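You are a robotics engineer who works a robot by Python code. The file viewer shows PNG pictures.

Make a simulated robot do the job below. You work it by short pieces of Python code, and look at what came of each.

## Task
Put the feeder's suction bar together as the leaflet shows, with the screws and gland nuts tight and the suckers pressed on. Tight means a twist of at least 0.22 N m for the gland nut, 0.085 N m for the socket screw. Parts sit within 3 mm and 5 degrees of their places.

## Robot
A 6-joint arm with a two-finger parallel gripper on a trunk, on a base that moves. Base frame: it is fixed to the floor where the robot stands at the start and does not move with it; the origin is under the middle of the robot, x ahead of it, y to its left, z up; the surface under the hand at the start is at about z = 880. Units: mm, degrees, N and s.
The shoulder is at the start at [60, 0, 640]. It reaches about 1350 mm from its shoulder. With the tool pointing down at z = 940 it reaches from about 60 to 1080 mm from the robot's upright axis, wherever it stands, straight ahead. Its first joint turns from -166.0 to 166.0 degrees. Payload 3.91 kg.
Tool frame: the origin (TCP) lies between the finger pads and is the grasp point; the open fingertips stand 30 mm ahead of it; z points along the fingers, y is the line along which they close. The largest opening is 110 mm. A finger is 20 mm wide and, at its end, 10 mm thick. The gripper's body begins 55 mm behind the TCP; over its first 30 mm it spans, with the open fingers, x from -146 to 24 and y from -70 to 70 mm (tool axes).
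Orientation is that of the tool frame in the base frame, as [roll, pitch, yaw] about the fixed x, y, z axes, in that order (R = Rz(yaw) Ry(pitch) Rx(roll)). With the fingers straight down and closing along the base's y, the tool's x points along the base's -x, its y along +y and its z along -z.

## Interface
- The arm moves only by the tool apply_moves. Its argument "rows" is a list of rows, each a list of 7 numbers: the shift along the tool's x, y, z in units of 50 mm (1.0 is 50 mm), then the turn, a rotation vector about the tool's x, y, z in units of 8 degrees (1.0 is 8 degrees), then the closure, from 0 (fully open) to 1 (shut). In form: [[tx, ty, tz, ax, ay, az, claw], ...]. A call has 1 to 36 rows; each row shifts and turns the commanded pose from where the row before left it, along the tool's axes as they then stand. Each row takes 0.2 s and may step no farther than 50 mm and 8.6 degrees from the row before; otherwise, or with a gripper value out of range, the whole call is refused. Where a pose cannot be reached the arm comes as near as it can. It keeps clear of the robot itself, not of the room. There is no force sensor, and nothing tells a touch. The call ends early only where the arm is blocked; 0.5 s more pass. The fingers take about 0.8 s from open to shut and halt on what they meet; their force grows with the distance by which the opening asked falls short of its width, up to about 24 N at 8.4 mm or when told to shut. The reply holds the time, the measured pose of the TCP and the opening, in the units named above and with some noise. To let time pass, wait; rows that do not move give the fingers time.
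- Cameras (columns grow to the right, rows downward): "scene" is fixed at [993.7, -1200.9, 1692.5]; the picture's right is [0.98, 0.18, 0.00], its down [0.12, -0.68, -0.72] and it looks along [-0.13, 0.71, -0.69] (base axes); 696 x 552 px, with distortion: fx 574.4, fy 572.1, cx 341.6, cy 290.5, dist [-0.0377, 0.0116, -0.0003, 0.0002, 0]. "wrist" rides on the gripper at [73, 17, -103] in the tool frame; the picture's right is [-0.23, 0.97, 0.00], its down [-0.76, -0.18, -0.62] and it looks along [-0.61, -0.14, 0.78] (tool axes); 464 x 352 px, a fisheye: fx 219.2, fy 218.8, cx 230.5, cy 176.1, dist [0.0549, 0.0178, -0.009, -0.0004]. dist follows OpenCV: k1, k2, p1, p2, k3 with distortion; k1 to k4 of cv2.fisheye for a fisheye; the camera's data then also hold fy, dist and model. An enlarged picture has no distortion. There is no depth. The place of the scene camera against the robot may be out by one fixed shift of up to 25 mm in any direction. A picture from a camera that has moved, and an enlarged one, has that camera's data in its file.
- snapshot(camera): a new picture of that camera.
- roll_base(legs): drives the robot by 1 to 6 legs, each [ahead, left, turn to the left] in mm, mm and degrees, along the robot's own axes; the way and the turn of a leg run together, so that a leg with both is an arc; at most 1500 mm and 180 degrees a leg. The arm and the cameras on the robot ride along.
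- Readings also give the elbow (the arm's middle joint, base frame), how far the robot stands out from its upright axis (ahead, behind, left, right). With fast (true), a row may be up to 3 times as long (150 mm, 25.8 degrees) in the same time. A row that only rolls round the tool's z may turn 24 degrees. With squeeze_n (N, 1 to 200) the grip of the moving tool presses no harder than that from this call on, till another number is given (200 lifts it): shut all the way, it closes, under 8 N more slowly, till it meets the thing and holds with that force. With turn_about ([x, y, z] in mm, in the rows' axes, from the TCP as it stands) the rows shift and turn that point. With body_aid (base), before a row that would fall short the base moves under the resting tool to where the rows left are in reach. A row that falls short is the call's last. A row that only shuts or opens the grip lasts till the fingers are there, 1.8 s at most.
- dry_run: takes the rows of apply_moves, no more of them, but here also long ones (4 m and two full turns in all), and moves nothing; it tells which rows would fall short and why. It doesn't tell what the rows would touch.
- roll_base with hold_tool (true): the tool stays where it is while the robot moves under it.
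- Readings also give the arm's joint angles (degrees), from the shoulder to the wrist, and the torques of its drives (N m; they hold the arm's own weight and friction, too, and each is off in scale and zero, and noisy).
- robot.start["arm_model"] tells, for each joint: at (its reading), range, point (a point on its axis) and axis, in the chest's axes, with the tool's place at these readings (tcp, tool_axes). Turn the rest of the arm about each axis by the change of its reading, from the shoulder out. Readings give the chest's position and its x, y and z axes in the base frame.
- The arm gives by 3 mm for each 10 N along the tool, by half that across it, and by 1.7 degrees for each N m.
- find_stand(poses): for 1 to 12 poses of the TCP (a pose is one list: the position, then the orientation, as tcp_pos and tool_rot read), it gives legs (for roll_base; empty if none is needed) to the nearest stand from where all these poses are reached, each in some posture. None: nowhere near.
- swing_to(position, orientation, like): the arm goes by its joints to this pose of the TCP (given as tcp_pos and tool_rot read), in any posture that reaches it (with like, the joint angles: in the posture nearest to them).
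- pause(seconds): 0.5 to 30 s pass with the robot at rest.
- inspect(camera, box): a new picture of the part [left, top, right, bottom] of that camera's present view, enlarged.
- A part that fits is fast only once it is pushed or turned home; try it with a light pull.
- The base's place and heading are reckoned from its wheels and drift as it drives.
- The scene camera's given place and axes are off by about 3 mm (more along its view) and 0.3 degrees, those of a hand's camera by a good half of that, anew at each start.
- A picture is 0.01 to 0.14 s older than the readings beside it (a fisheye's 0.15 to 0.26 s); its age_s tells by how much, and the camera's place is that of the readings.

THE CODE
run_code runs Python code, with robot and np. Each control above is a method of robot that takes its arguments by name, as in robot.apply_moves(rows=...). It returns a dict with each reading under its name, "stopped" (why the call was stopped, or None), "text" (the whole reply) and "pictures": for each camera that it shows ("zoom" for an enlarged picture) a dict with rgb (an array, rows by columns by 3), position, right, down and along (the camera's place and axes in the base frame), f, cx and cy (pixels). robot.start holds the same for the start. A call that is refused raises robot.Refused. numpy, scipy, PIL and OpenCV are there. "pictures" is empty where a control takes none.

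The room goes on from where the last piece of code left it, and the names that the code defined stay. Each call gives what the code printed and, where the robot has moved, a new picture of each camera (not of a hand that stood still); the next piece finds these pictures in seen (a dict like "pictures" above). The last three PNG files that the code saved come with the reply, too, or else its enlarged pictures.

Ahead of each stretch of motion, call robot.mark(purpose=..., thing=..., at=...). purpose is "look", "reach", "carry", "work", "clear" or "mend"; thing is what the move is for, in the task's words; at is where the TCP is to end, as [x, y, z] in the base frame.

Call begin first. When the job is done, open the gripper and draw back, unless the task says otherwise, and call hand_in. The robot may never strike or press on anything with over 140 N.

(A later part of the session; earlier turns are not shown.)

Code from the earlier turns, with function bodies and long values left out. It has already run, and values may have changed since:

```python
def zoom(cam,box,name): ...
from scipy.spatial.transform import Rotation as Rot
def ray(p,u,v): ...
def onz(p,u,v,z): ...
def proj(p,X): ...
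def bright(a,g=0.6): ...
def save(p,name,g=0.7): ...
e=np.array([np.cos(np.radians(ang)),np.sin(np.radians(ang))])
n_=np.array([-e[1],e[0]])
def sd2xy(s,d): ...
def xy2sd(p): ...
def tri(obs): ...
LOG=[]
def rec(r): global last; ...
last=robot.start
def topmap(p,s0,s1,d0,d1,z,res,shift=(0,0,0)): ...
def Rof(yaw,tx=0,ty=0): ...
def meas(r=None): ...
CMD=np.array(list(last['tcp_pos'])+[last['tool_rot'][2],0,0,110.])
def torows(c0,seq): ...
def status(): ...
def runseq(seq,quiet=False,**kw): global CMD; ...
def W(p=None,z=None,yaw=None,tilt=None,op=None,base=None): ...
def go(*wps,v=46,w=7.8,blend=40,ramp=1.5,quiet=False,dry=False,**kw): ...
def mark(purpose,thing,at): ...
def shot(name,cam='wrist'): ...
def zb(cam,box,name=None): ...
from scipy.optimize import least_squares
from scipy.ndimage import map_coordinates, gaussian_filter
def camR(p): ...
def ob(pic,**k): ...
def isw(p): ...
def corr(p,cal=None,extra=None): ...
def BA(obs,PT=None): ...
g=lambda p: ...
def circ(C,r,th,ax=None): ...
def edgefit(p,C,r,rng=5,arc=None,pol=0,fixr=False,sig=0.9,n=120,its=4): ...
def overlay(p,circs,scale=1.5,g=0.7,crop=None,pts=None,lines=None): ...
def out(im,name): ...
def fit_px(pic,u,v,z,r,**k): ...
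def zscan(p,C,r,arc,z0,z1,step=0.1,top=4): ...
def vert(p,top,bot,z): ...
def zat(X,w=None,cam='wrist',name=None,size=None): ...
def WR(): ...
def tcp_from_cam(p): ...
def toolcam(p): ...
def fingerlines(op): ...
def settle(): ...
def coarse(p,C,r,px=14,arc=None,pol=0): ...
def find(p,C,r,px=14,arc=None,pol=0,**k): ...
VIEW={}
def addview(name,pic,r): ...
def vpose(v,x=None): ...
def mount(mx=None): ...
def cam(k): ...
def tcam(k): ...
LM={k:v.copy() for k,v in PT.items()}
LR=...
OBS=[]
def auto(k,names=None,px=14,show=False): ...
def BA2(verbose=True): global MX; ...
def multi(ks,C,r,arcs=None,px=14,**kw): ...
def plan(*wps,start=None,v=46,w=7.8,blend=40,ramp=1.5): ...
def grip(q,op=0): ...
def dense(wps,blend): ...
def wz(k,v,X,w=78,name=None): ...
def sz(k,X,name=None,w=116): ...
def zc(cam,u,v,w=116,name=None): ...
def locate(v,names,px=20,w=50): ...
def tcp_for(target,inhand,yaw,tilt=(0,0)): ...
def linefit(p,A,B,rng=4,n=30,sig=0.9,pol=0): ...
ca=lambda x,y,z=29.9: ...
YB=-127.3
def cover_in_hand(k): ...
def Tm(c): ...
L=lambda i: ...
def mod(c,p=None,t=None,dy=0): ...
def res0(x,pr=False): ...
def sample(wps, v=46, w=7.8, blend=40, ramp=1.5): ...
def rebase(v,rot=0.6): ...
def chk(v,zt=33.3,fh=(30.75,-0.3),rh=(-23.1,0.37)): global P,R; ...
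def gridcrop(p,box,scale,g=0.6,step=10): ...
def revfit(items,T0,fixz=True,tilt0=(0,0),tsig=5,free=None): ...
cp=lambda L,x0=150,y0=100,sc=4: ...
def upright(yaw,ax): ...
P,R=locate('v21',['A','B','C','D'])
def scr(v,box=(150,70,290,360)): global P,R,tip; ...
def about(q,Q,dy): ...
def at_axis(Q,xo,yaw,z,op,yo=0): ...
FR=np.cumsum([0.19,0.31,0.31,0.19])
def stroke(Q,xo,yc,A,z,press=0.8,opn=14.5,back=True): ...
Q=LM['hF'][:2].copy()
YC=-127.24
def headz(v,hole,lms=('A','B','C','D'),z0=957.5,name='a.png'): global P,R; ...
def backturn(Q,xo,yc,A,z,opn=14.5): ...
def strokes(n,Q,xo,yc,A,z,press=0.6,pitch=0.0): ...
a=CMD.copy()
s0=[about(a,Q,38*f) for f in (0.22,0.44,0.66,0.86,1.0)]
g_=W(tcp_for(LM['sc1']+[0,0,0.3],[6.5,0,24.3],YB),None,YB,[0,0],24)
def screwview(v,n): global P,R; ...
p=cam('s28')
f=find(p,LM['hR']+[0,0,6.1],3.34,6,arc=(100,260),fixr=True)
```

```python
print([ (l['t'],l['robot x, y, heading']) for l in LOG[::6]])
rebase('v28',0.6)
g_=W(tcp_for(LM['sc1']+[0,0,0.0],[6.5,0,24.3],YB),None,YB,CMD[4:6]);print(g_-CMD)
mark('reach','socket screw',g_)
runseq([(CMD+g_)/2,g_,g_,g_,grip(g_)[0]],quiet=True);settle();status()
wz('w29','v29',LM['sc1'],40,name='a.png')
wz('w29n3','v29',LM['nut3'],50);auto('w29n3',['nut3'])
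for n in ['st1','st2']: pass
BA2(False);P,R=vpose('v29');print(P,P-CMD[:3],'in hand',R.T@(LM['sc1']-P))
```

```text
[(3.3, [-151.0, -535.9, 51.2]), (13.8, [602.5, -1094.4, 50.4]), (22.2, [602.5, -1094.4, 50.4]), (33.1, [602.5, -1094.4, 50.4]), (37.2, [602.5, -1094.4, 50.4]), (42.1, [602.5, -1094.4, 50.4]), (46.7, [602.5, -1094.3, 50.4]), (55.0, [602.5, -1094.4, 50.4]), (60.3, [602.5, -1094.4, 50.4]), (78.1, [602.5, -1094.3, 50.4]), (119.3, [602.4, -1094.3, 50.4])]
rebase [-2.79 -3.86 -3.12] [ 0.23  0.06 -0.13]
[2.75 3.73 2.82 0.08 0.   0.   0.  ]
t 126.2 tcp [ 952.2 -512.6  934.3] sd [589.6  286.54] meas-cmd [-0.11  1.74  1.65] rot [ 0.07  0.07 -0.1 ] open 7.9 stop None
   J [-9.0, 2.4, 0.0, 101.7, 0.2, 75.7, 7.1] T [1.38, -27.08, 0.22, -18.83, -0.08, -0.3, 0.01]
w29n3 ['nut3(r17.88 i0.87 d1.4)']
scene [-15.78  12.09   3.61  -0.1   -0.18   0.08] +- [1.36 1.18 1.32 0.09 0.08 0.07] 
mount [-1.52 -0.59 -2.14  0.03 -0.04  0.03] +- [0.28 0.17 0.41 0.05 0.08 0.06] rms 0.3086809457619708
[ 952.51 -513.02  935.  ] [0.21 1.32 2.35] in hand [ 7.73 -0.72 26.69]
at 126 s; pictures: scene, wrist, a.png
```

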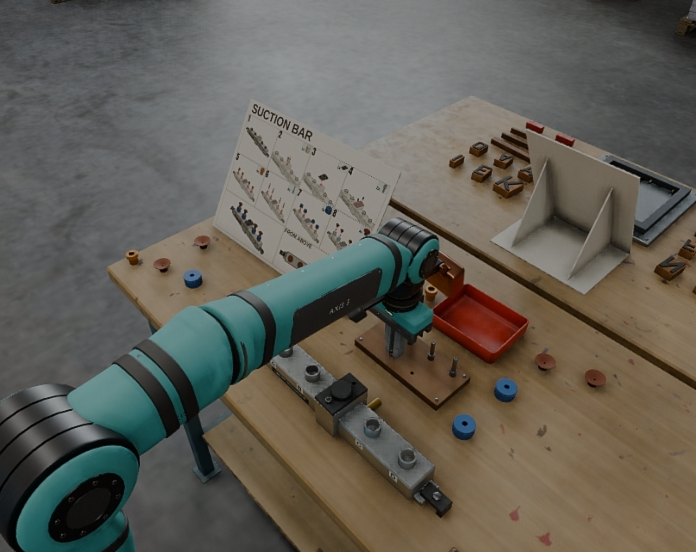

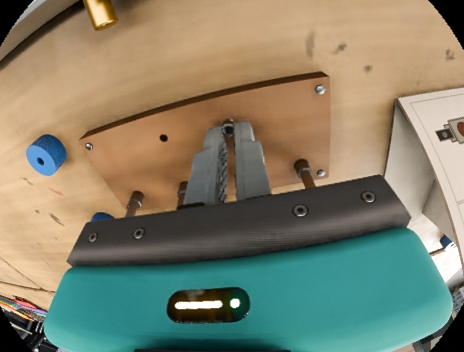

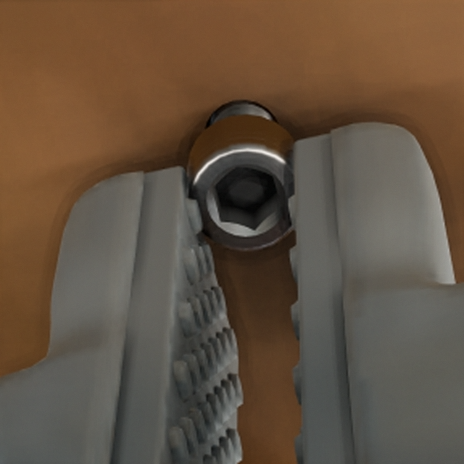

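```python
g_=W(CMD[:2]+0.5*e-1.2*n_,CMD[2]-2.2,op=15)
mark('mend','socket screw',g_)
runseq([grip(CMD,15)[0],(grip(CMD,15)[0]+g_)/2,g_,g_,g_,grip(g_)[0]],quiet=True);settle();status()
wz('w30','v30',LM['sc1'],40,name='a.png')
wz('w30n3','v30',LM['nut3'],50);auto('w30n3',['nut3'])
BA2(False);P,R=vpose('v30');print(P,P-CMD[:3],'in hand',R.T@(LM['sc1']-P))
```

```text
t 128.5 tcp [ 951.5 -516.   931.3] sd [591.12 283.42] meas-cmd [-0.47 -0.41  0.85] rot [-0.09  0.19 -0.1 ] open 8.4 stop None
   J [-9.0, 2.3, 0.0, 102.1, 0.2, 75.5, 7.1] T [1.06, -27.64, 0.37, -19.52, 0.07, -0.31, -0.01]
w30n3 ['nut3(r17.88 i0.82 d1.7)']
scene [-15.69  12.28   3.64  -0.11  -0.18   0.08] +- [1.35 1.17 1.32 0.09 0.08 0.07] 
mount [-1.55 -0.59 -2.15  0.04 -0.03  0.02] +- [0.28 0.17 0.41 0.05 0.08 0.06] rms 0.30775083859912267
[ 951.88 -514.74  932.13] [-0.1   0.85  1.68] in hand [ 5.96 -0.12 23.89]
at 129 s; pictures: scene, wrist, a.png
```

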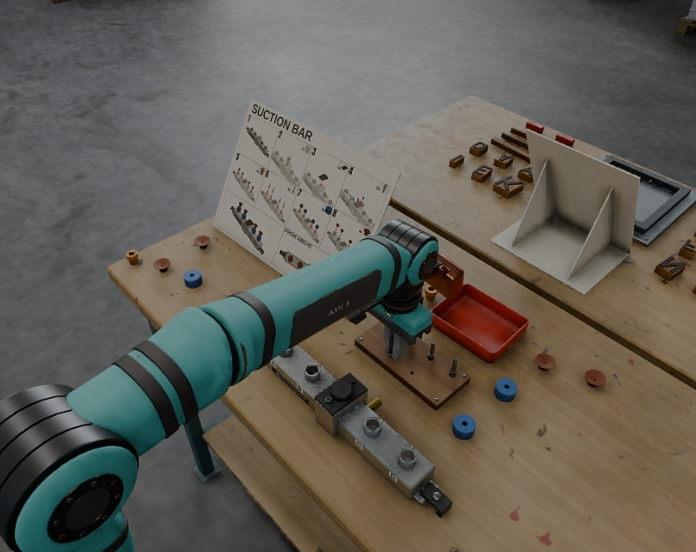

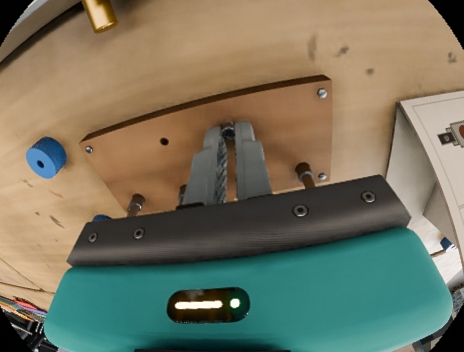

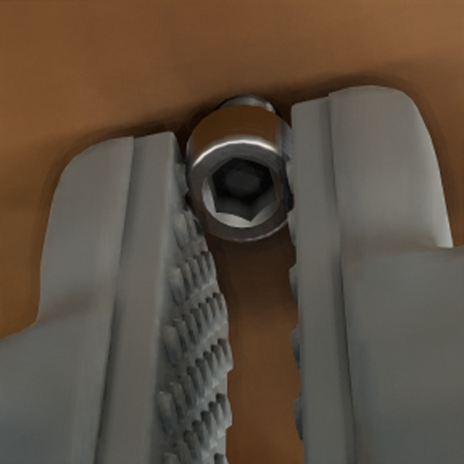

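```python
CMD[:3]+=[0,0.6,1.3]
HRc=LM['hR'][:2]+0.7*e
h=W(tcp_for([*HRc,952.5],[6,0,45.9],YB),None,YB,[0,0]);print(h)
mark('carry','socket screw',h)
s1=plan(W(z=CMD[2]+22),v=12,ramp=1)[:-1]
s2=plan(W(z=1016),W(h[:2],1016),W(h[:2],h[2]+3,YB,[0,0]),start=s1[-1],blend=[30,10],v=30,ramp=1.5)
runseq(np.vstack([s1,s2,W(h[:2],h[2]+1.2,YB,[0,0]),h]),quiet=True);settle();status()
P,R=locate('v31',['A','B','C','D'])
wz('w31z','v31',P+R@[6,0,38],40);p=cam('w31z');sz('s31',LM['hR']+[0,0,16],name='b.png')
out(gridcrop(p,(160,100,300,360),4),'a.png')
```

```text
[ 901.1  -624.68  998.4  -127.3     0.      0.      0.  ]
t 131.8 tcp [ 902.2 -624.5 1000.2] sd [618.06 167.33] meas-cmd [1.1  0.18 1.8 ] rot [ 0.04  0.22 -0.1 ] open 8.4 stop None
   J [-7.6, -9.9, 0.0, 107.3, 0.2, 82.5, 5.7] T [1.09, -15.85, 0.2, -20.07, 0.05, -0.3, 0.0]
w31A ['A(r10.24 i0.85 d0.2)']
w31B ['B(r10.26 i0.97 d0.2)']
w31C ['C(r10.25 i0.95 d0.4)']
w31D ['D(r10.28 i0.83 d0.4)']
scene [-15.67  12.25   3.61  -0.11  -0.18   0.08] +- [1.35 1.17 1.31 0.09 0.08 0.07] 
mount [-1.54 -0.59 -2.14  0.04 -0.03  0.02] +- [0.28 0.17 0.41 0.04 0.08 0.06] rms 0.3106584873797573
v31 [ 902.02 -624.53 1000.25] cmd [0.92 0.15 1.85] [-0.15  0.17 -0.15  0.01  0.01 -0.01] [ 179.8    -0.06 -127.41]
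at 132 s; pictures: scene, wrist, b.png, a.png
```

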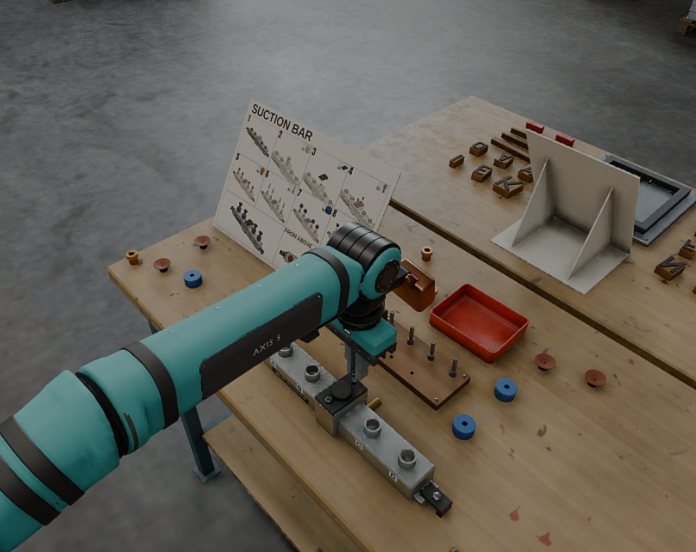

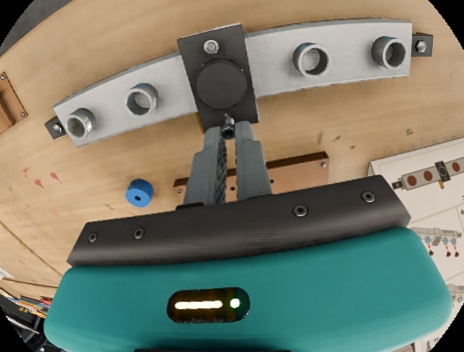

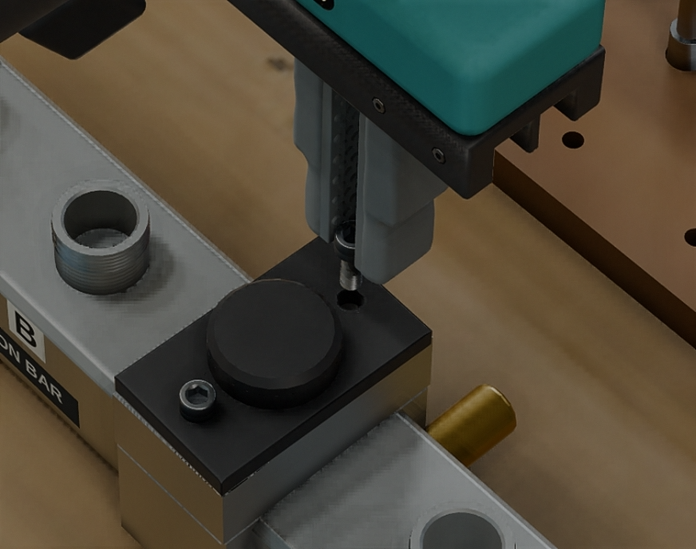

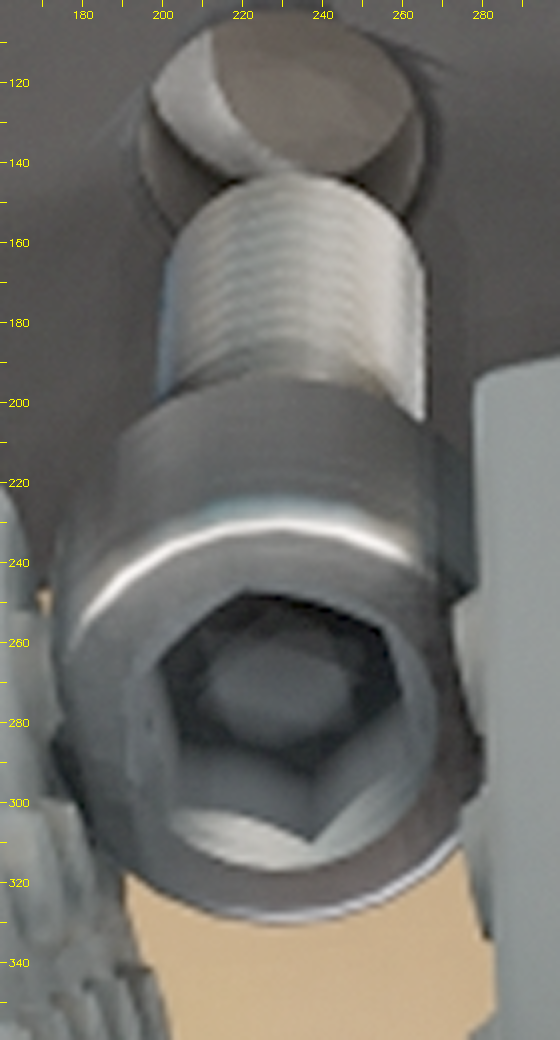

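```python
pw,ps=cam('w31z'),cam('s31')
cq=lambda L:cp(L,160,100,4)
tc=tcam('w31z')
it=[(tc,'c',0,3.17,cq([(128,730),(140,780),(175,830),(240,864),(290,868),(350,850),(410,800),(435,730)])),
    (tc,'c',0.3,4.85,cq([(130,876),(190,908),(280,925),(370,908),(440,866)])),
    (tc,'c',6.0,5,cq([(120,442),(180,400),(240,380),(290,376),(350,385),(410,412)])),
    (tc,'s',0,2.95,cq([(155,400),(161,310),(427,300),(426,400)])),
    (tc,'c',21.4,2.95,cq([(172,245),(215,195),(290,172),(360,190),(410,235)]))]
T,a,r_=revfit(it,np.array([6,0,23.9]));TIP=T+a*22;AX=a;print(T,np.degrees(a[:2]),r_,TIP)
tip=P+R@TIP;print('tip',tip,xy2sd(tip)-xy2sd(LM['hR']))
f=find(ps,tip+[0,0,0.6],2.95,4,arc=(-80,80),fixr=True);print('scene',xy2sd(f['C'])-xy2sd(LM['hR']),f['inl'])
out(overlay(ps,[(tip+[0,0,0.6],2.95),(LM['hR']+[0,0,6.1],3.34)],8,g=0.5,crop=(315,225,385,325)),'b.png')
f=find(pw,LM['hR']+[0.9,-0.7,6.1],3.34,8,arc=(-100,100),fixr=True);print('cover hole',xy2sd(f['C'])-xy2sd(LM['hR']),f['inl'])
```

```text
[ 6.19 -0.07 23.9 ] [-0.26  0.38] 0.06440071197033417 [ 6.09  0.08 45.9 ]
tip [ 898.11 -629.27  954.36] [1.08 0.54]
scene [0.36 0.73] 0.8867924528301887
cover hole [ 1.19 -0.4 ] 0.803030303030303
at 132 s; pictures: b.png
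```

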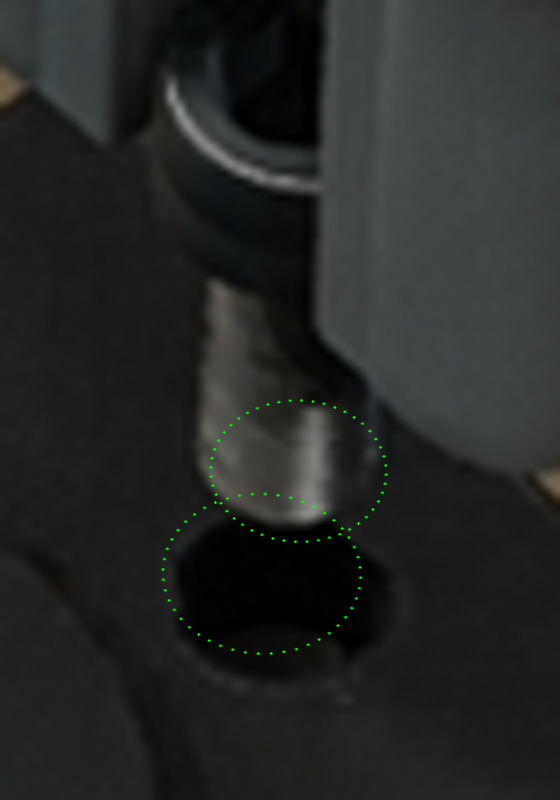

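```python
rebase('v31',0.3)
c0_=CMD.copy()
def rel(ds,dd,dz,base=None):
    b=c0_ if base is None else base
    return W(b[:2]+ds*e+dd*n_,b[2]+dz,base=b)
mark('work','socket screw',rel(-1,-0.4,-16))
runseq([rel(-0.1,-0.45,-2),rel(-0.1,-0.45,-5),rel(-0.2,-0.45,-8),rel(-0.8,-0.4,-10),rel(-1.1,-0.4,-11),rel(-1.0,-0.4,-13),rel(-0.9,-0.4,-15.5)],quiet=True);settle();status()
P,R=locate('v32',['A','B','C','D']);tip=P+R@TIP;print('tip',tip,xy2sd(tip)-xy2sd(LM['hR']))
wz('w32z','v32',P+R@[6,0,33],50,name='a.png');sz('s32',LM['hR']+[0,0,10]);p=cam('s32')
out(gridcrop(p,(100,180,460,500),2.5,0.55,20),'b.png')
```

```text
rebase [0.92 0.15 1.85] [ 0.07  0.2  -0.11]
t 134.1 tcp [ 902.2 -623.5  985.3] sd [617.45 168.12] meas-cmd [1.13 0.8  0.55] rot [ 0.02  0.16 -0.07] open 8.4 stop None
   J [-7.6, -9.7, 0.0, 108.7, 0.3, 80.9, 5.7] T [1.62, -15.49, 0.26, -20.06, -0.11, -0.42, 0.0]
w32A ['A(r10.21 i0.97 d0.5)']
w32B ['B(r10.24 i1.00 d0.3)']
w32C ['C(r10.23 i0.93 d0.3)']
w32D ['D(r10.27 i0.83 d0.4)']
scene [-15.67  12.23   3.57  -0.11  -0.18   0.08] +- [1.34 1.17 1.31 0.09 0.08 0.07] 
mount [-1.54 -0.6  -2.13  0.03 -0.03  0.02] +- [0.28 0.17 0.41 0.04 0.08 0.06] rms 0.31518117530640327
v32 [ 902.3  -623.69  985.48] cmd [1.24 0.62 0.73] [-0.15  0.14  0.08  0.03  0.04 -0.03] [ 179.75   -0.11 -127.41]
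tip [ 898.33 -628.42  939.59] [0.73 1.34]
at 134 s; pictures: scene, wrist, a.png, b.png
```

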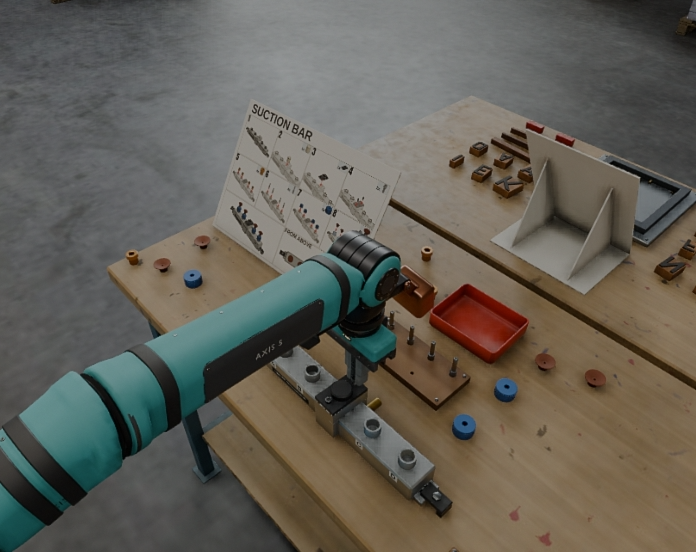

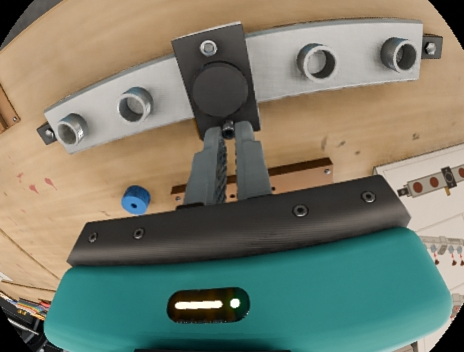

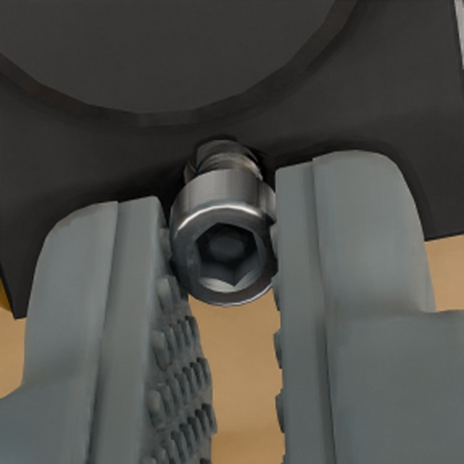

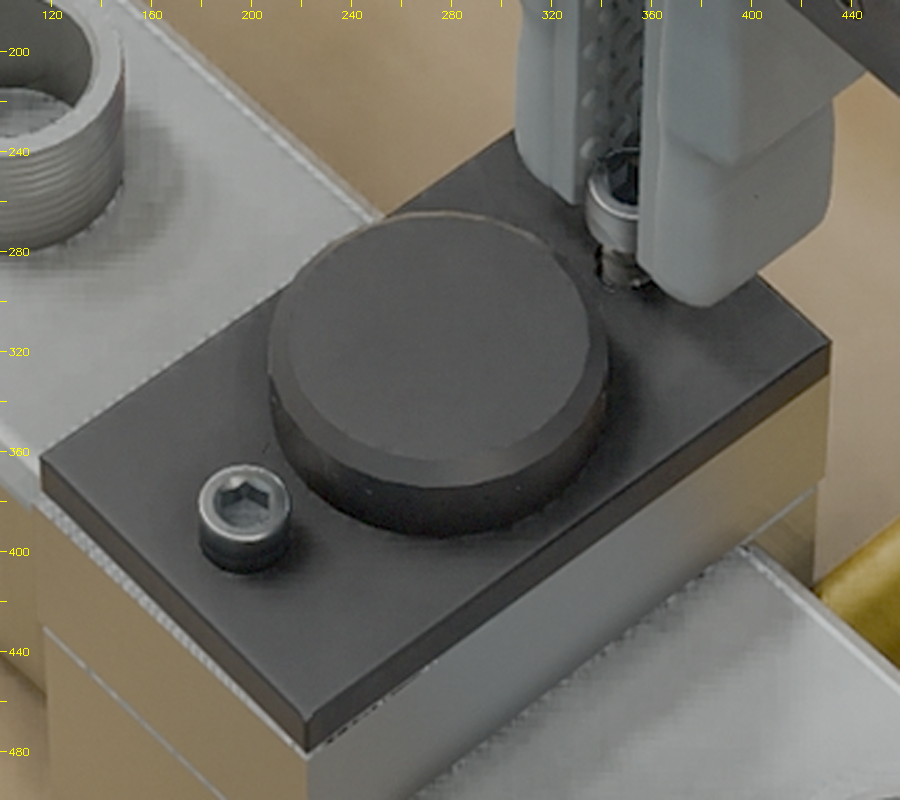

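```python
CMD[:3]+=0.8*(P-CMD[:3]);c0_=CMD.copy()
mark('work','socket screw',rel(-0.5,-1,-5))
runseq([rel(-0.4,-0.8,-1.5),rel(-0.45,-0.95,-3.5),rel(-0.45,-0.95,-5)],quiet=True);settle();status()
P,R=locate('v33',['A','B','C','D']);tip=P+R@TIP;print('tip',tip,xy2sd(tip)-xy2sd(LM['hR']))
wz('w33z','v33',P+R@[6,0,33],50,name='a.png');sz('s33',LM['hR']+[0,0,10]);p=cam('s33')
out(gridcrop(p,(100,180,460,500),2.5,0.55,20),'b.png')
z=LM['hR'][2]+6.1
q=linefit(p,onz(p,250,440,z),onz(p,420,324,z),rng=5);A_,B_=xy2sd(onz(p,*q[0],z)),xy2sd(onz(p,*q[1],z));print(A_,B_,np.degrees(np.arctan2(*(B_-A_))),q[2])
```

```text
t 135.4 tcp [ 901.6 -624.6  981.7] sd [617.64 166.88] meas-cmd [ 0.48 -0.31  1.37] rot [ 0.02  0.16 -0.07] open 8.3 stop None
   J [-7.8, -9.7, 0.0, 109.1, 0.2, 80.6, 5.9] T [0.43, -13.91, 0.31, -19.46, 0.13, -0.62, 0.01]
w33A ['A(r10.25 i0.98 d0.2)']
w33B ['B(r10.26 i0.99 d0.2)']
w33C ['C(r10.24 i0.89 d0.2)']
w33D ['D(r10.26 i0.84 d0.3)']
scene [-15.64  12.21   3.55  -0.11  -0.18   0.08] +- [1.34 1.17 1.31 0.09 0.08 0.07] 
mount [-1.54 -0.61 -2.13  0.03 -0.03  0.02] +- [0.28 0.17 0.41 0.04 0.08 0.06] rms 0.31883865625746854
v33 [ 900.84 -623.84  982.07] cmd [-0.27  0.44  1.73] [-0.19 -0.08 -0.05  0.01  0.01 -0.  ] [ 179.8    -0.05 -127.39]
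tip [ 896.93 -628.57  936.17] [-0.29  0.37]
[638.12 107.02] [639.19 165.86] 1.0379349669613858 1.0
at 135 s; pictures: scene, wrist, a.png, b.png
```

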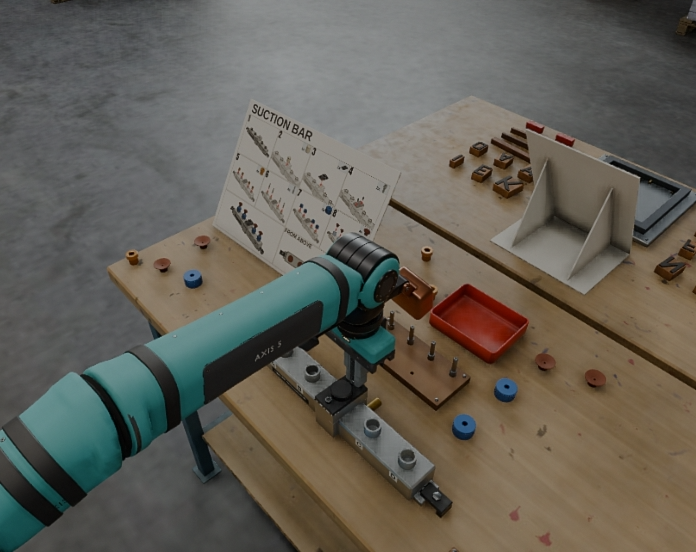

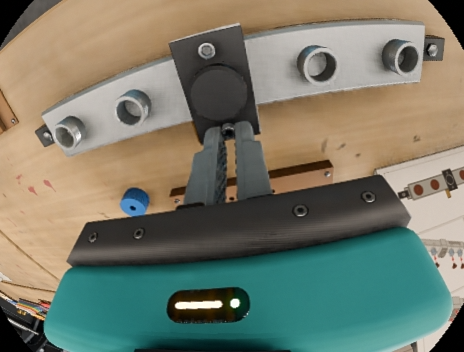

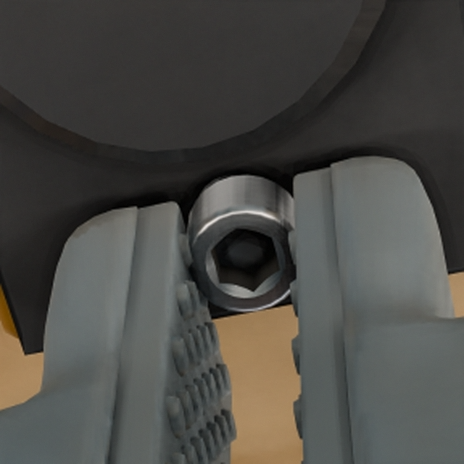

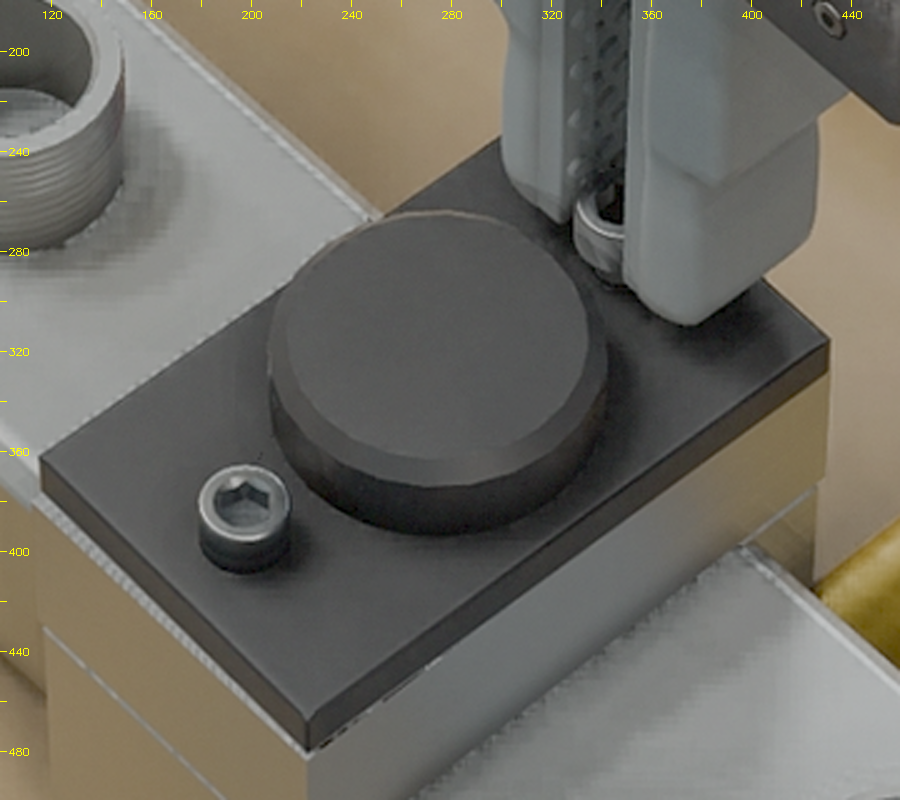

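```python
VN=[100]
def visible(X,m=12):
    p=corr(WR());X=np.array(X,float)
    if (X-p['position'])@p['along']<15: return False
    u,v=proj(p,X)[0]
    if not(m<u<464-m and m<v<352-m): return False
    return v<222-0.155*(u-80)-8 or u<60 or u>425
def pnp(names,quiet=False,px=22,v=None,w=48):
    """pose of the hand from landmarks in enlarged wrist pictures"""
    global P,R
    if v is None: VN[0]+=1;v='u%d'%VN[0]
    ob_=[];used=[]
    for n in names:
        if not visible(LM[n]): continue
        k=v+n;wz(k,v,LM[n],w);p=cam(k);r,pol=LR[n];arc=LARC.get(n)
        f=find(p,LM[n],r,px,pol=pol,arc=arc)
        if f and f['inl']>0.65 and abs(f['r']/r-1)<(0.035 if r>5 else 0.08): ob_.append((k,n,f['uv']));used.append(n)
    if v not in VIEW: addview(v,WR(),last)
    def f_(x):
        VIEW[v]['x']=x
        return np.concatenate([(proj(cam(k),LM[n])[0]-uv)/0.6 for k,n,uv in ob_]+[x[:3]/0.8,x[3:]/0.08])
    s=least_squares(f_,np.zeros(6),loss='soft_l1');VIEW[v]['x']=s.x;VIEW[v]['obs']=ob_
    P,R=vpose(v);dp=P-CMD[:3]
    if not quiet: print(v,used,'P',P,'err s,d,z',np.r_[dp[:2]@e,dp[:2]@n_,dp[2]],'rot',np.degrees(Rot.from_matrix(R@Rof(*CMD[3:6]).as_matrix().T).as_rotvec()),'res %.2f'%np.abs(s.fun[:-6]).max(initial=0))
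    return v
LARC={}
# keep the BA small: later views are only located, not adjusted
def nudge(gain=0.6,rot=0.4):
    dr=np.degrees(Rot.from_matrix(R@Rof(*CMD[3:6]).as_matrix().T).as_rotvec())
    CMD[:3]+=gain*(P-CMD[:3]);CMD[4:6]+=rot*dr[:2];CMD[3]+=rot*dr[2]
def rimz(v,hole,z0):
    k=v+'z';wz(k,v,np.r_[LM[hole][:2],z0],36);p=cam(k)
    zz=zscan(p,LM[hole],4.85,(160,200),953,959.5,0.05,2);print('  rim',zz,'axis in hand',R.T@(np.r_[LM[hole][:2],z0]-P));return p
def runstrokes(n,Q,xo,A,z,press,dz=0.0):
    seq=np.vstack([stroke(Q,xo,YC,A,z-i*dz,press) for i in range(n)])
    a=at_axis(Q,xo,YC+A,z,14.5)
    if len(seq)<35: seq=np.vstack([a,a,seq])
    else: seq[0,:6]=CMD[:6]
    runseq(seq,fast=True,quiet=True)
Q2=LM['hR'][:2].copy()
CMD[:3]+=[-0.2,0.3,0.8]
mark('work','socket screw',CMD)
s0=[about(W(z=CMD[2]-1.0*min(1,2*f)),Q2,-33*f) for f in (0.25,0.7,1.0)];s0.append(s0[-1].copy());s0.append(grip(s0[-1],14.5)[0])
a=s0[-1];ZS=981.6
for f in FR:
    q=at_axis(Q2,7.2,a[3]+(YC+37-a[3])*f,ZS,14.5);q0=about(a,Q2,(YC+37-a[3])*f);s0.append(q0+(q-q0)*min(1,1.3*f))
s0.append(s0[-1].copy())
runseq(np.vstack([s0,stroke(Q2,7.2,YC,37,ZS,1.2),stroke(Q2,7.2,YC,37,ZS,1.2)]),fast=True)
v=pnp('ABCD');p=rimz(v,'hR',957.3);out(gridcrop(p,(100,80,360,360),2.5),'a.png')
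```

```text
t 143.5 tcp [ 896.2 -621.3  980.3] sd [611.35 166.21] meas-cmd [-0.77  0.54 -1.3 ] rot [-0.2  -0.4   0.24] open 14.8 stop None
   J [-8.6, -9.7, 0.0, 109.4, -0.4, 80.3, -30.5] T [1.57, -15.66, 0.39, -20.11, 0.2, -0.24, -0.04]
u101 ['A', 'B', 'C', 'D'] P [ 895.85 -621.24  979.64] err s,d,z [-1.25 -0.2  -1.96] rot [-0.19 -0.29 -0.36] res 0.41
  rim [(957.1, 242.5), (957.7, 191.0)] axis in hand [ 7.71 -1.05 22.38]
at 143 s; pictures: scene, wrist, a.png
```

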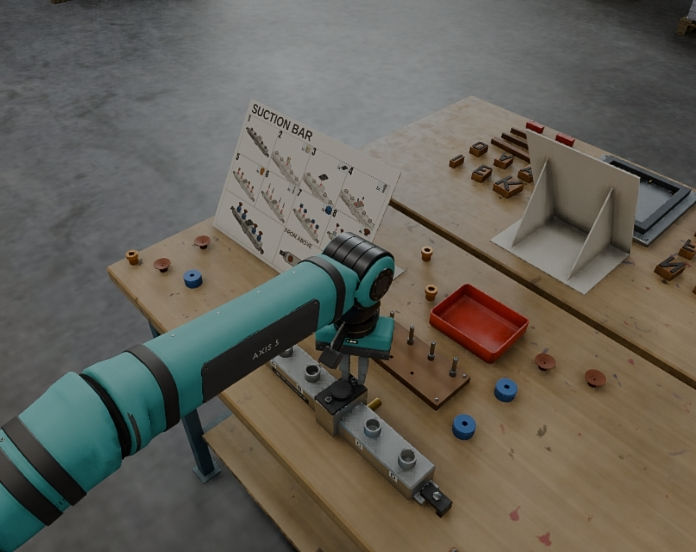

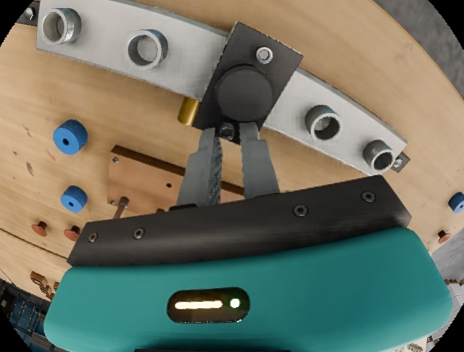

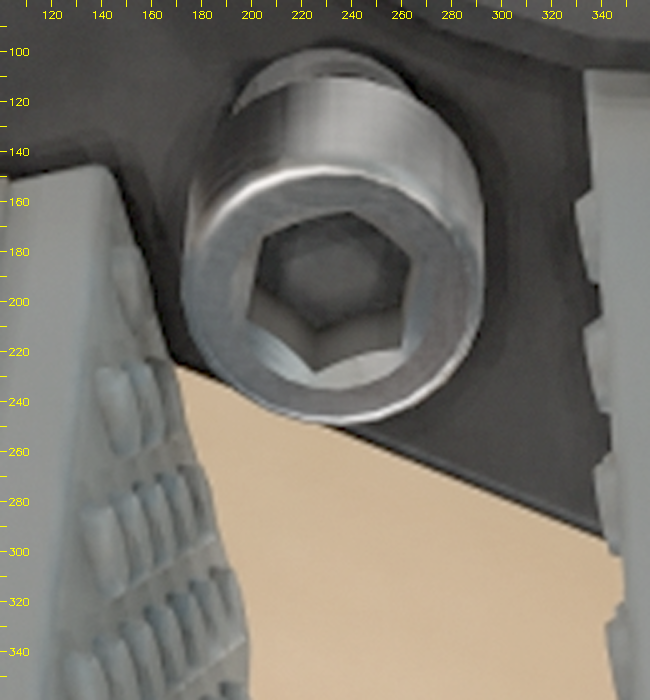

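```python
mark('work','socket screw',CMD)
for i in range(5):
    nudge(0.7)
    runstrokes(3,Q2,7.2,38,981.0-0.12*i,0.4)
    print(last['t'],last['joint torques'],last['stopped'])
    v=pnp('ABCD');p=rimz(v,'hR',957.1-0.6*i)
    if np.linalg.norm(P-CMD[:3])>3.5 or last['stopped']: break
out(gridcrop(p,(100,80,360,360),2.5),'a.png')
```

```text
152.4 [1.54, -16.63, 0.32, -19.63, 0.21, -0.24, 0.03] None
u102 ['A', 'B', 'C', 'D'] P [ 896.94 -620.74  981.54] err s,d,z [-0.59  0.93  0.54] rot [-0.15 -0.07 -0.09] res 0.37
  rim [(956.6, 266.8), (957.2, 426.3)] axis in hand [ 8.24  0.13 24.46]
161.5 [0.91, -16.07, 0.46, -19.64, 0.21, -0.38, -0.01] None
u103 ['A', 'B', 'C', 'D'] P [ 896.55 -622.19  981.33] err s,d,z [-0.02 -0.45  0.45] rot [ 0.3 -0.1 -0.5] res 0.52
  rim [(955.9, 242.0), (956.5, 424.0)] axis in hand [ 6.99 -0.31 24.8 ]
170.7 [1.58, -15.38, 0.51, -20.16, 0.22, -0.25, -0.06] None
u104 ['A', 'B', 'C', 'D'] P [ 897.17 -621.87  981.7 ] err s,d,z [0.27 0.18 0.94] rot [0.09 0.1  0.73] res 0.46
  rim [(955.4, 253.6), (956.0, 434.6)] axis in hand [ 7.21  0.37 25.79]
179.8 [0.88, -16.63, 0.27, -19.66, 0.07, -0.27, -0.01] None
u105 ['A', 'B', 'C', 'D'] P [ 898.05 -621.77  979.52] err s,d,z [ 0.91  0.79 -1.12] rot [-0.24  0.21  0.24] res 0.49
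  rim [(954.7, 253.0), (955.3, 442.1)] axis in hand [ 7.15  1.15 24.25]
188.7 [0.88, -15.45, 0.11, -20.2, 0.04, -0.24, -0.04] None
u106 ['A', 'B', 'C', 'D'] P [ 896.79 -621.74  981.74] err s,d,z [-0.1   0.05  1.22] rot [ 0.05  0.09 -0.13] res 0.47
  rim [(954.2, 251.6), (954.8, 437.2)] axis in hand [ 7.32 -0.1  27.03]
at 189 s; pictures: scene, wrist, a.png
```

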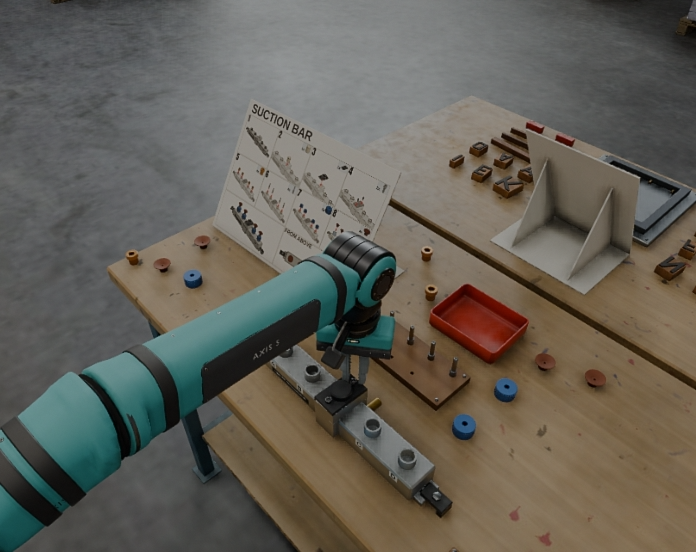

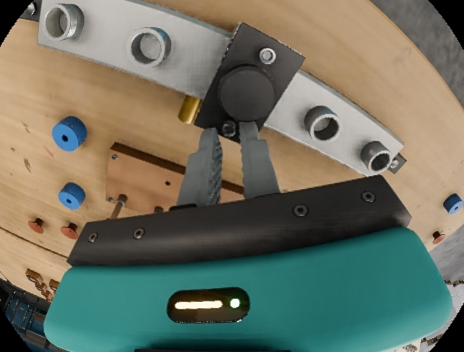

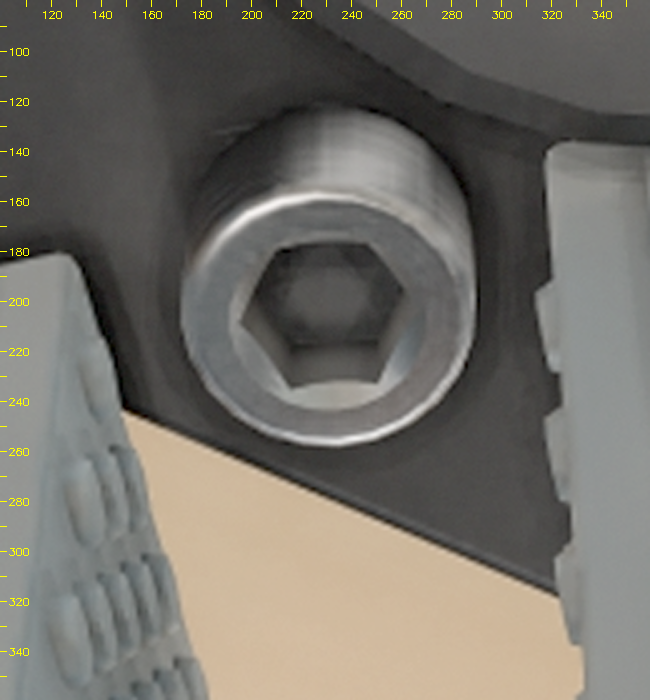

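```python
def hexang(k,hole,z):
    """angle of the socket's corners about the upright, modulo 60"""
    p=cam(k);img=gaussian_filter(p['rgb'].astype(float).mean(2),0.8);th=np.radians(np.arange(0,360,2.));C=np.r_[LM[hole][:2],z]
    f=find(p,C-[0,0,0.3],4.85,6,arc=[(100,260)],fixr=True,rng=1.5);C=f['C']+[0,0,0.3]
    best=[]
    for a in np.arange(0,60,1.):
        rel_=(np.degrees(th)-a)%60-30;rr=2.55/np.cos(np.radians(rel_));zz=-(3.17-rr)
        def I(dr):
            X=np.stack([C[0]+(rr+dr)*np.cos(th),C[1]+(rr+dr)*np.sin(th),C[2]+zz],1);q=proj(p,X);return map_coordinates(img,[q[:,1],q[:,0]],order=1)
        best.append(np.abs(I(0.1)-I(-0.1)).mean())
    return int(np.argmax(best))
print('hex',hexang(v+'z','hR',955.1))
nudge(0.7);runstrokes(3,Q2,7.2,38,980.2,0.3);v=pnp('ABCD');p=rimz(v,'hR',954.3);print('hex',hexang(v+'z','hR',954.5));out(gridcrop(p,(100,80,360,360),2.5),'a.png')
nudge(0.7)
def slowstroke(Q,xo,a0,a1,z,n=8):
    a=at_axis(Q,xo,YC+a0,z,14.5);seq=[a,a,grip(a)[0]]
    for f in np.sin(np.linspace(0,np.pi/2,n+1)[1:])**1.3: seq.append(at_axis(Q,xo,YC+a0+(a1-a0)*f,z-0.15*f,0))
    runseq(seq,fast=True)
slowstroke(Q2,6.8,35,-35,980.0)
settle();status();v=pnp('ABCD');p=rimz(v,'hR',954.2);print('hex',hexang(v+'z','hR',954.4));out(gridcrop(p,(100,80,360,360),2.5),'b.png')
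```

```text
hex 52
u107 ['A', 'B', 'C', 'D'] P [ 896.75 -620.68  979.85] err s,d,z [-0.78  0.86 -0.35] rot [-0.02 -0.04  0.19] res 0.39
  rim [(953.6, 262.9), (954.2, 438.5)] axis in hand [ 8.35 -0.03 25.55]
hex 36
t 200.6 tcp [ 903.8 -626.6  978.8] sd [620.61 166.63] meas-cmd [ 0.39  0.37 -1.05] rot [ 0.32 -0.    0.14] open 8.8 stop None
   J [-7.3, -9.9, 0.0, 109.5, 0.2, 80.0, 39.9] T [2.08, -17.65, 0.26, -20.72, -0.65, -0.11, 0.02]
t 201.1 tcp [ 903.8 -626.6  978.8] sd [620.61 166.63] meas-cmd [ 0.39  0.37 -1.05] rot [ 0.32 -0.    0.04] open 8.7 stop None
   J [-7.3, -9.9, 0.0, 109.5, 0.2, 80.0, 40.1] T [2.69, -17.51, 0.46, -20.85, -0.56, -0.21, 0.04]
u108 ['B', 'C'] P [ 903.84 -626.85  979.53] err s,d,z [ 0.27  0.35 -0.32] rot [ 0.29 -0.    0.14] res 0.13
  rim [(953.5, 23.7), (954.1, 200.3)] axis in hand [ 7.29 -0.08 25.31]
hex 34
at 201 s; pictures: scene, wrist, a.png, b.png
```

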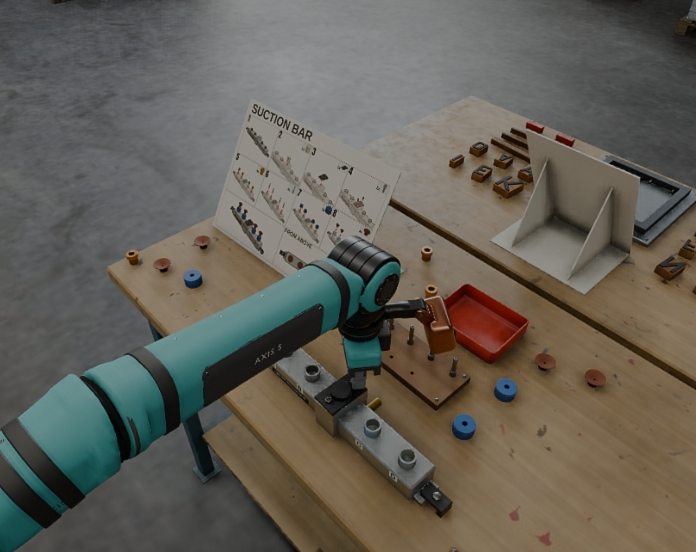

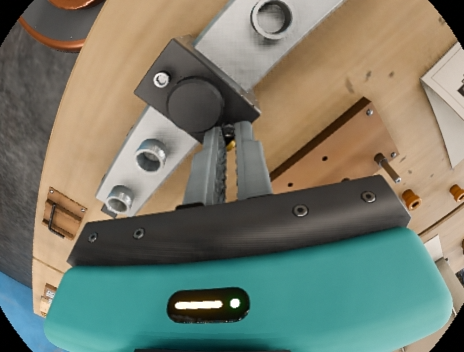

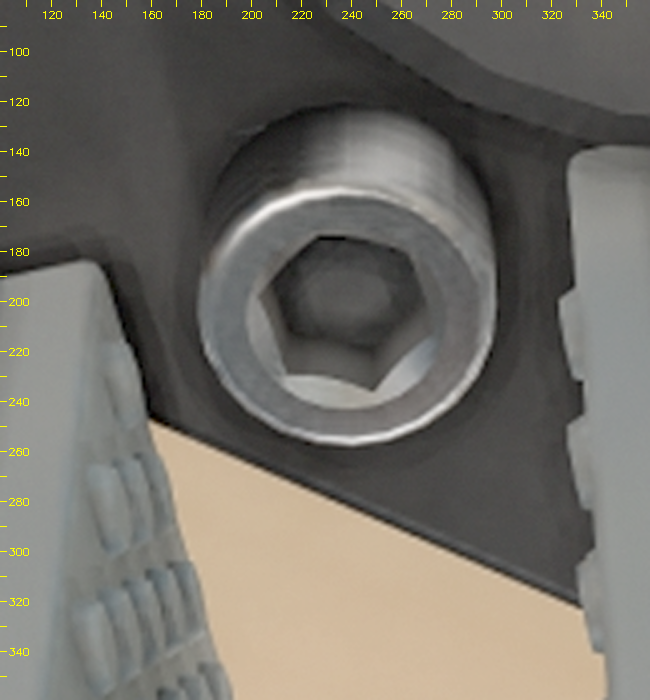

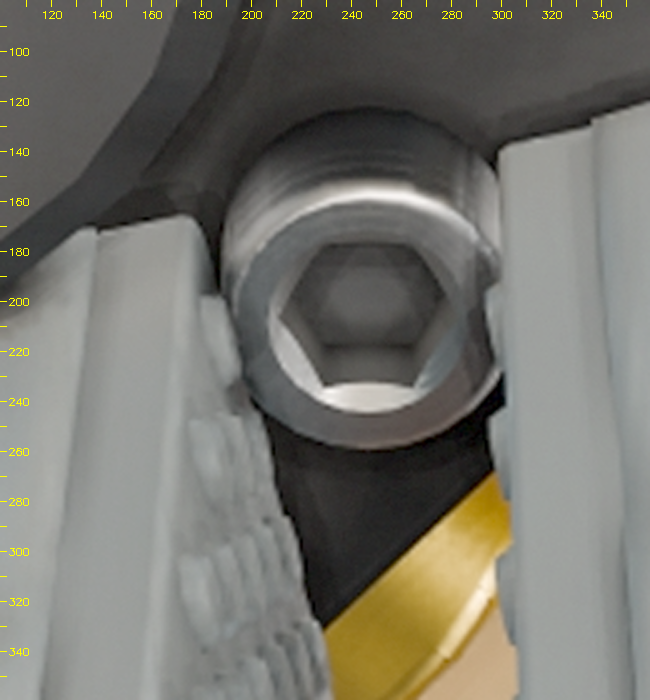

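```python
nudge(0.3)
def restroke(Q,xo,a0,a1,z,n=6):
    a=CMD.copy();seq=[grip(a,14.5)[0]]
    for f in FR[1:]: seq.append(at_axis(Q,xo,a[3]+(YC+a0-a[3])*f,a[2]+(z-a[2])*f,14.5))
    seq+= [seq[-1].copy(),seq[-1].copy(),grip(seq[-1])[0]]
    for f in np.sin(np.linspace(0,np.pi/2,n+1)[1:])**1.3: seq.append(at_axis(Q,xo,YC+a0+(a1-a0)*f,z-0.1*f,0))
    runseq(seq,fast=True)
mark('work','socket screw',CMD)
restroke(Q2,5.5,22,-23,980.0)
settle();status();v=pnp('ABCD');p=rimz(v,'hR',954.1);print('hex',hexang(v+'z','hR',954.3));out(gridcrop(p,(100,80,360,360),2.5),'b.png')
```

```text
Traceback (most recent call last):
  File "code76", line 10, in <module>
    restroke(Q2,5.5,22,-23,980.0)
    ~~~~~~~~^^^^^^^^^^^^^^^^^^^^^
  File "code76", line 8, in restroke
    runseq(seq,fast=True)
    ~~~~~~^^^^^^^^^^^^^^^
  File "code13", line 54, in runseq
    r=rec(robot.apply_moves(rows=torows(CMD,part),**kw));CMD=part[-1].copy()
          ~~~~~~~~~~~~~~~~~^^^^^^^^^^^^^^^^^^^^^^^^^^^^
Refused: row 2 steps farther than a row can; nothing moved
at 201 s; pictures: scene, wrist
```

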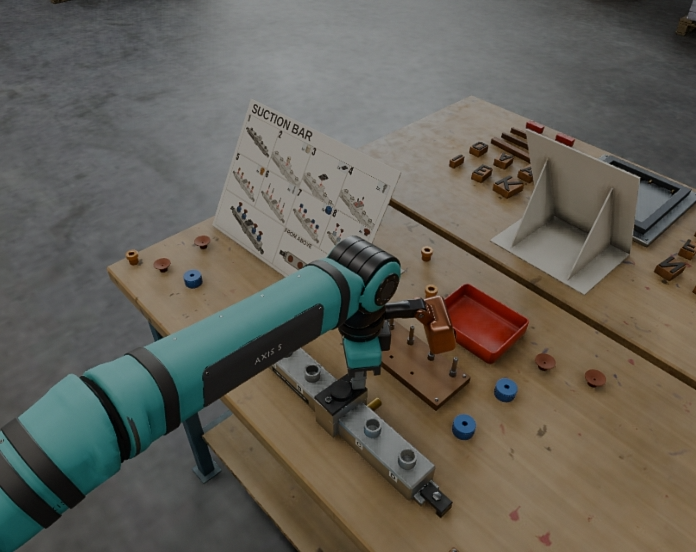

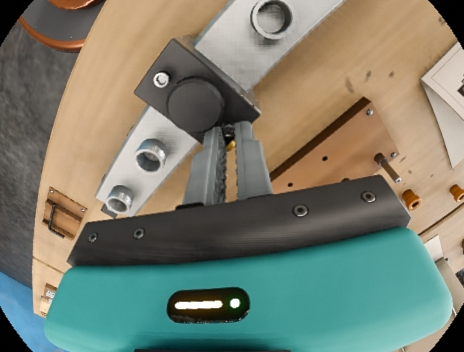

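```python
def restroke(Q,xo,a0,a1,z,n=6):
    a=CMD.copy();seq=[grip(a,14.5)[0]]
    for f in FR: seq.append(at_axis(Q,xo,a[3]+(YC+a0-a[3])*f,a[2]+(z-a[2])*f,14.5))
    seq+= [seq[-1].copy(),seq[-1].copy(),grip(seq[-1])[0]]
    for f in np.sin(np.linspace(0,np.pi/2,n+1)[1:])**1.3: seq.append(at_axis(Q,xo,YC+a0+(a1-a0)*f,z-0.1*f,0))
    runseq(seq,fast=True)
mark('work','socket screw',CMD)
restroke(Q2,5.5,22,-23,980.0)
settle();status();v=pnp('ABCD');p=rimz(v,'hR',954.1);print('hex',hexang(v+'z','hR',954.3));out(gridcrop(p,(100,80,360,360),2.5),'b.png')
```

```text
t 204.6 tcp [ 901.3 -625.6  980.7] sd [618.01 165.91] meas-cmd [-0.41  0.71  0.8 ] rot [0.11 0.41 0.24] open 7.7 stop None
   J [-7.4, -9.9, 0.0, 109.4, 0.4, 80.4, 28.0] T [2.7, -17.49, 0.44, -20.37, -0.93, -0.03, 0.07]
t 205.1 tcp [ 901.3 -625.6  980.7] sd [618.01 165.91] meas-cmd [-0.41  0.71  0.8 ] rot [0.25 0.37 0.04] open 7.7 stop None
   J [-7.5, -9.9, 0.0, 109.4, 0.3, 80.4, 28.2] T [2.8, -17.88, 0.25, -20.44, -0.94, -0.03, 0.09]
u109 ['B', 'C', 'D'] P [ 901.99 -626.17  980.53] err s,d,z [0.13 0.29 0.63] rot [0.19 0.25 0.24] res 0.21
  rim [(954.1, 210.6), (958.7, 65.7)] axis in hand [ 5.76 -0.09 26.44]
hex 34
at 205 s; pictures: scene, wrist, b.png
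```

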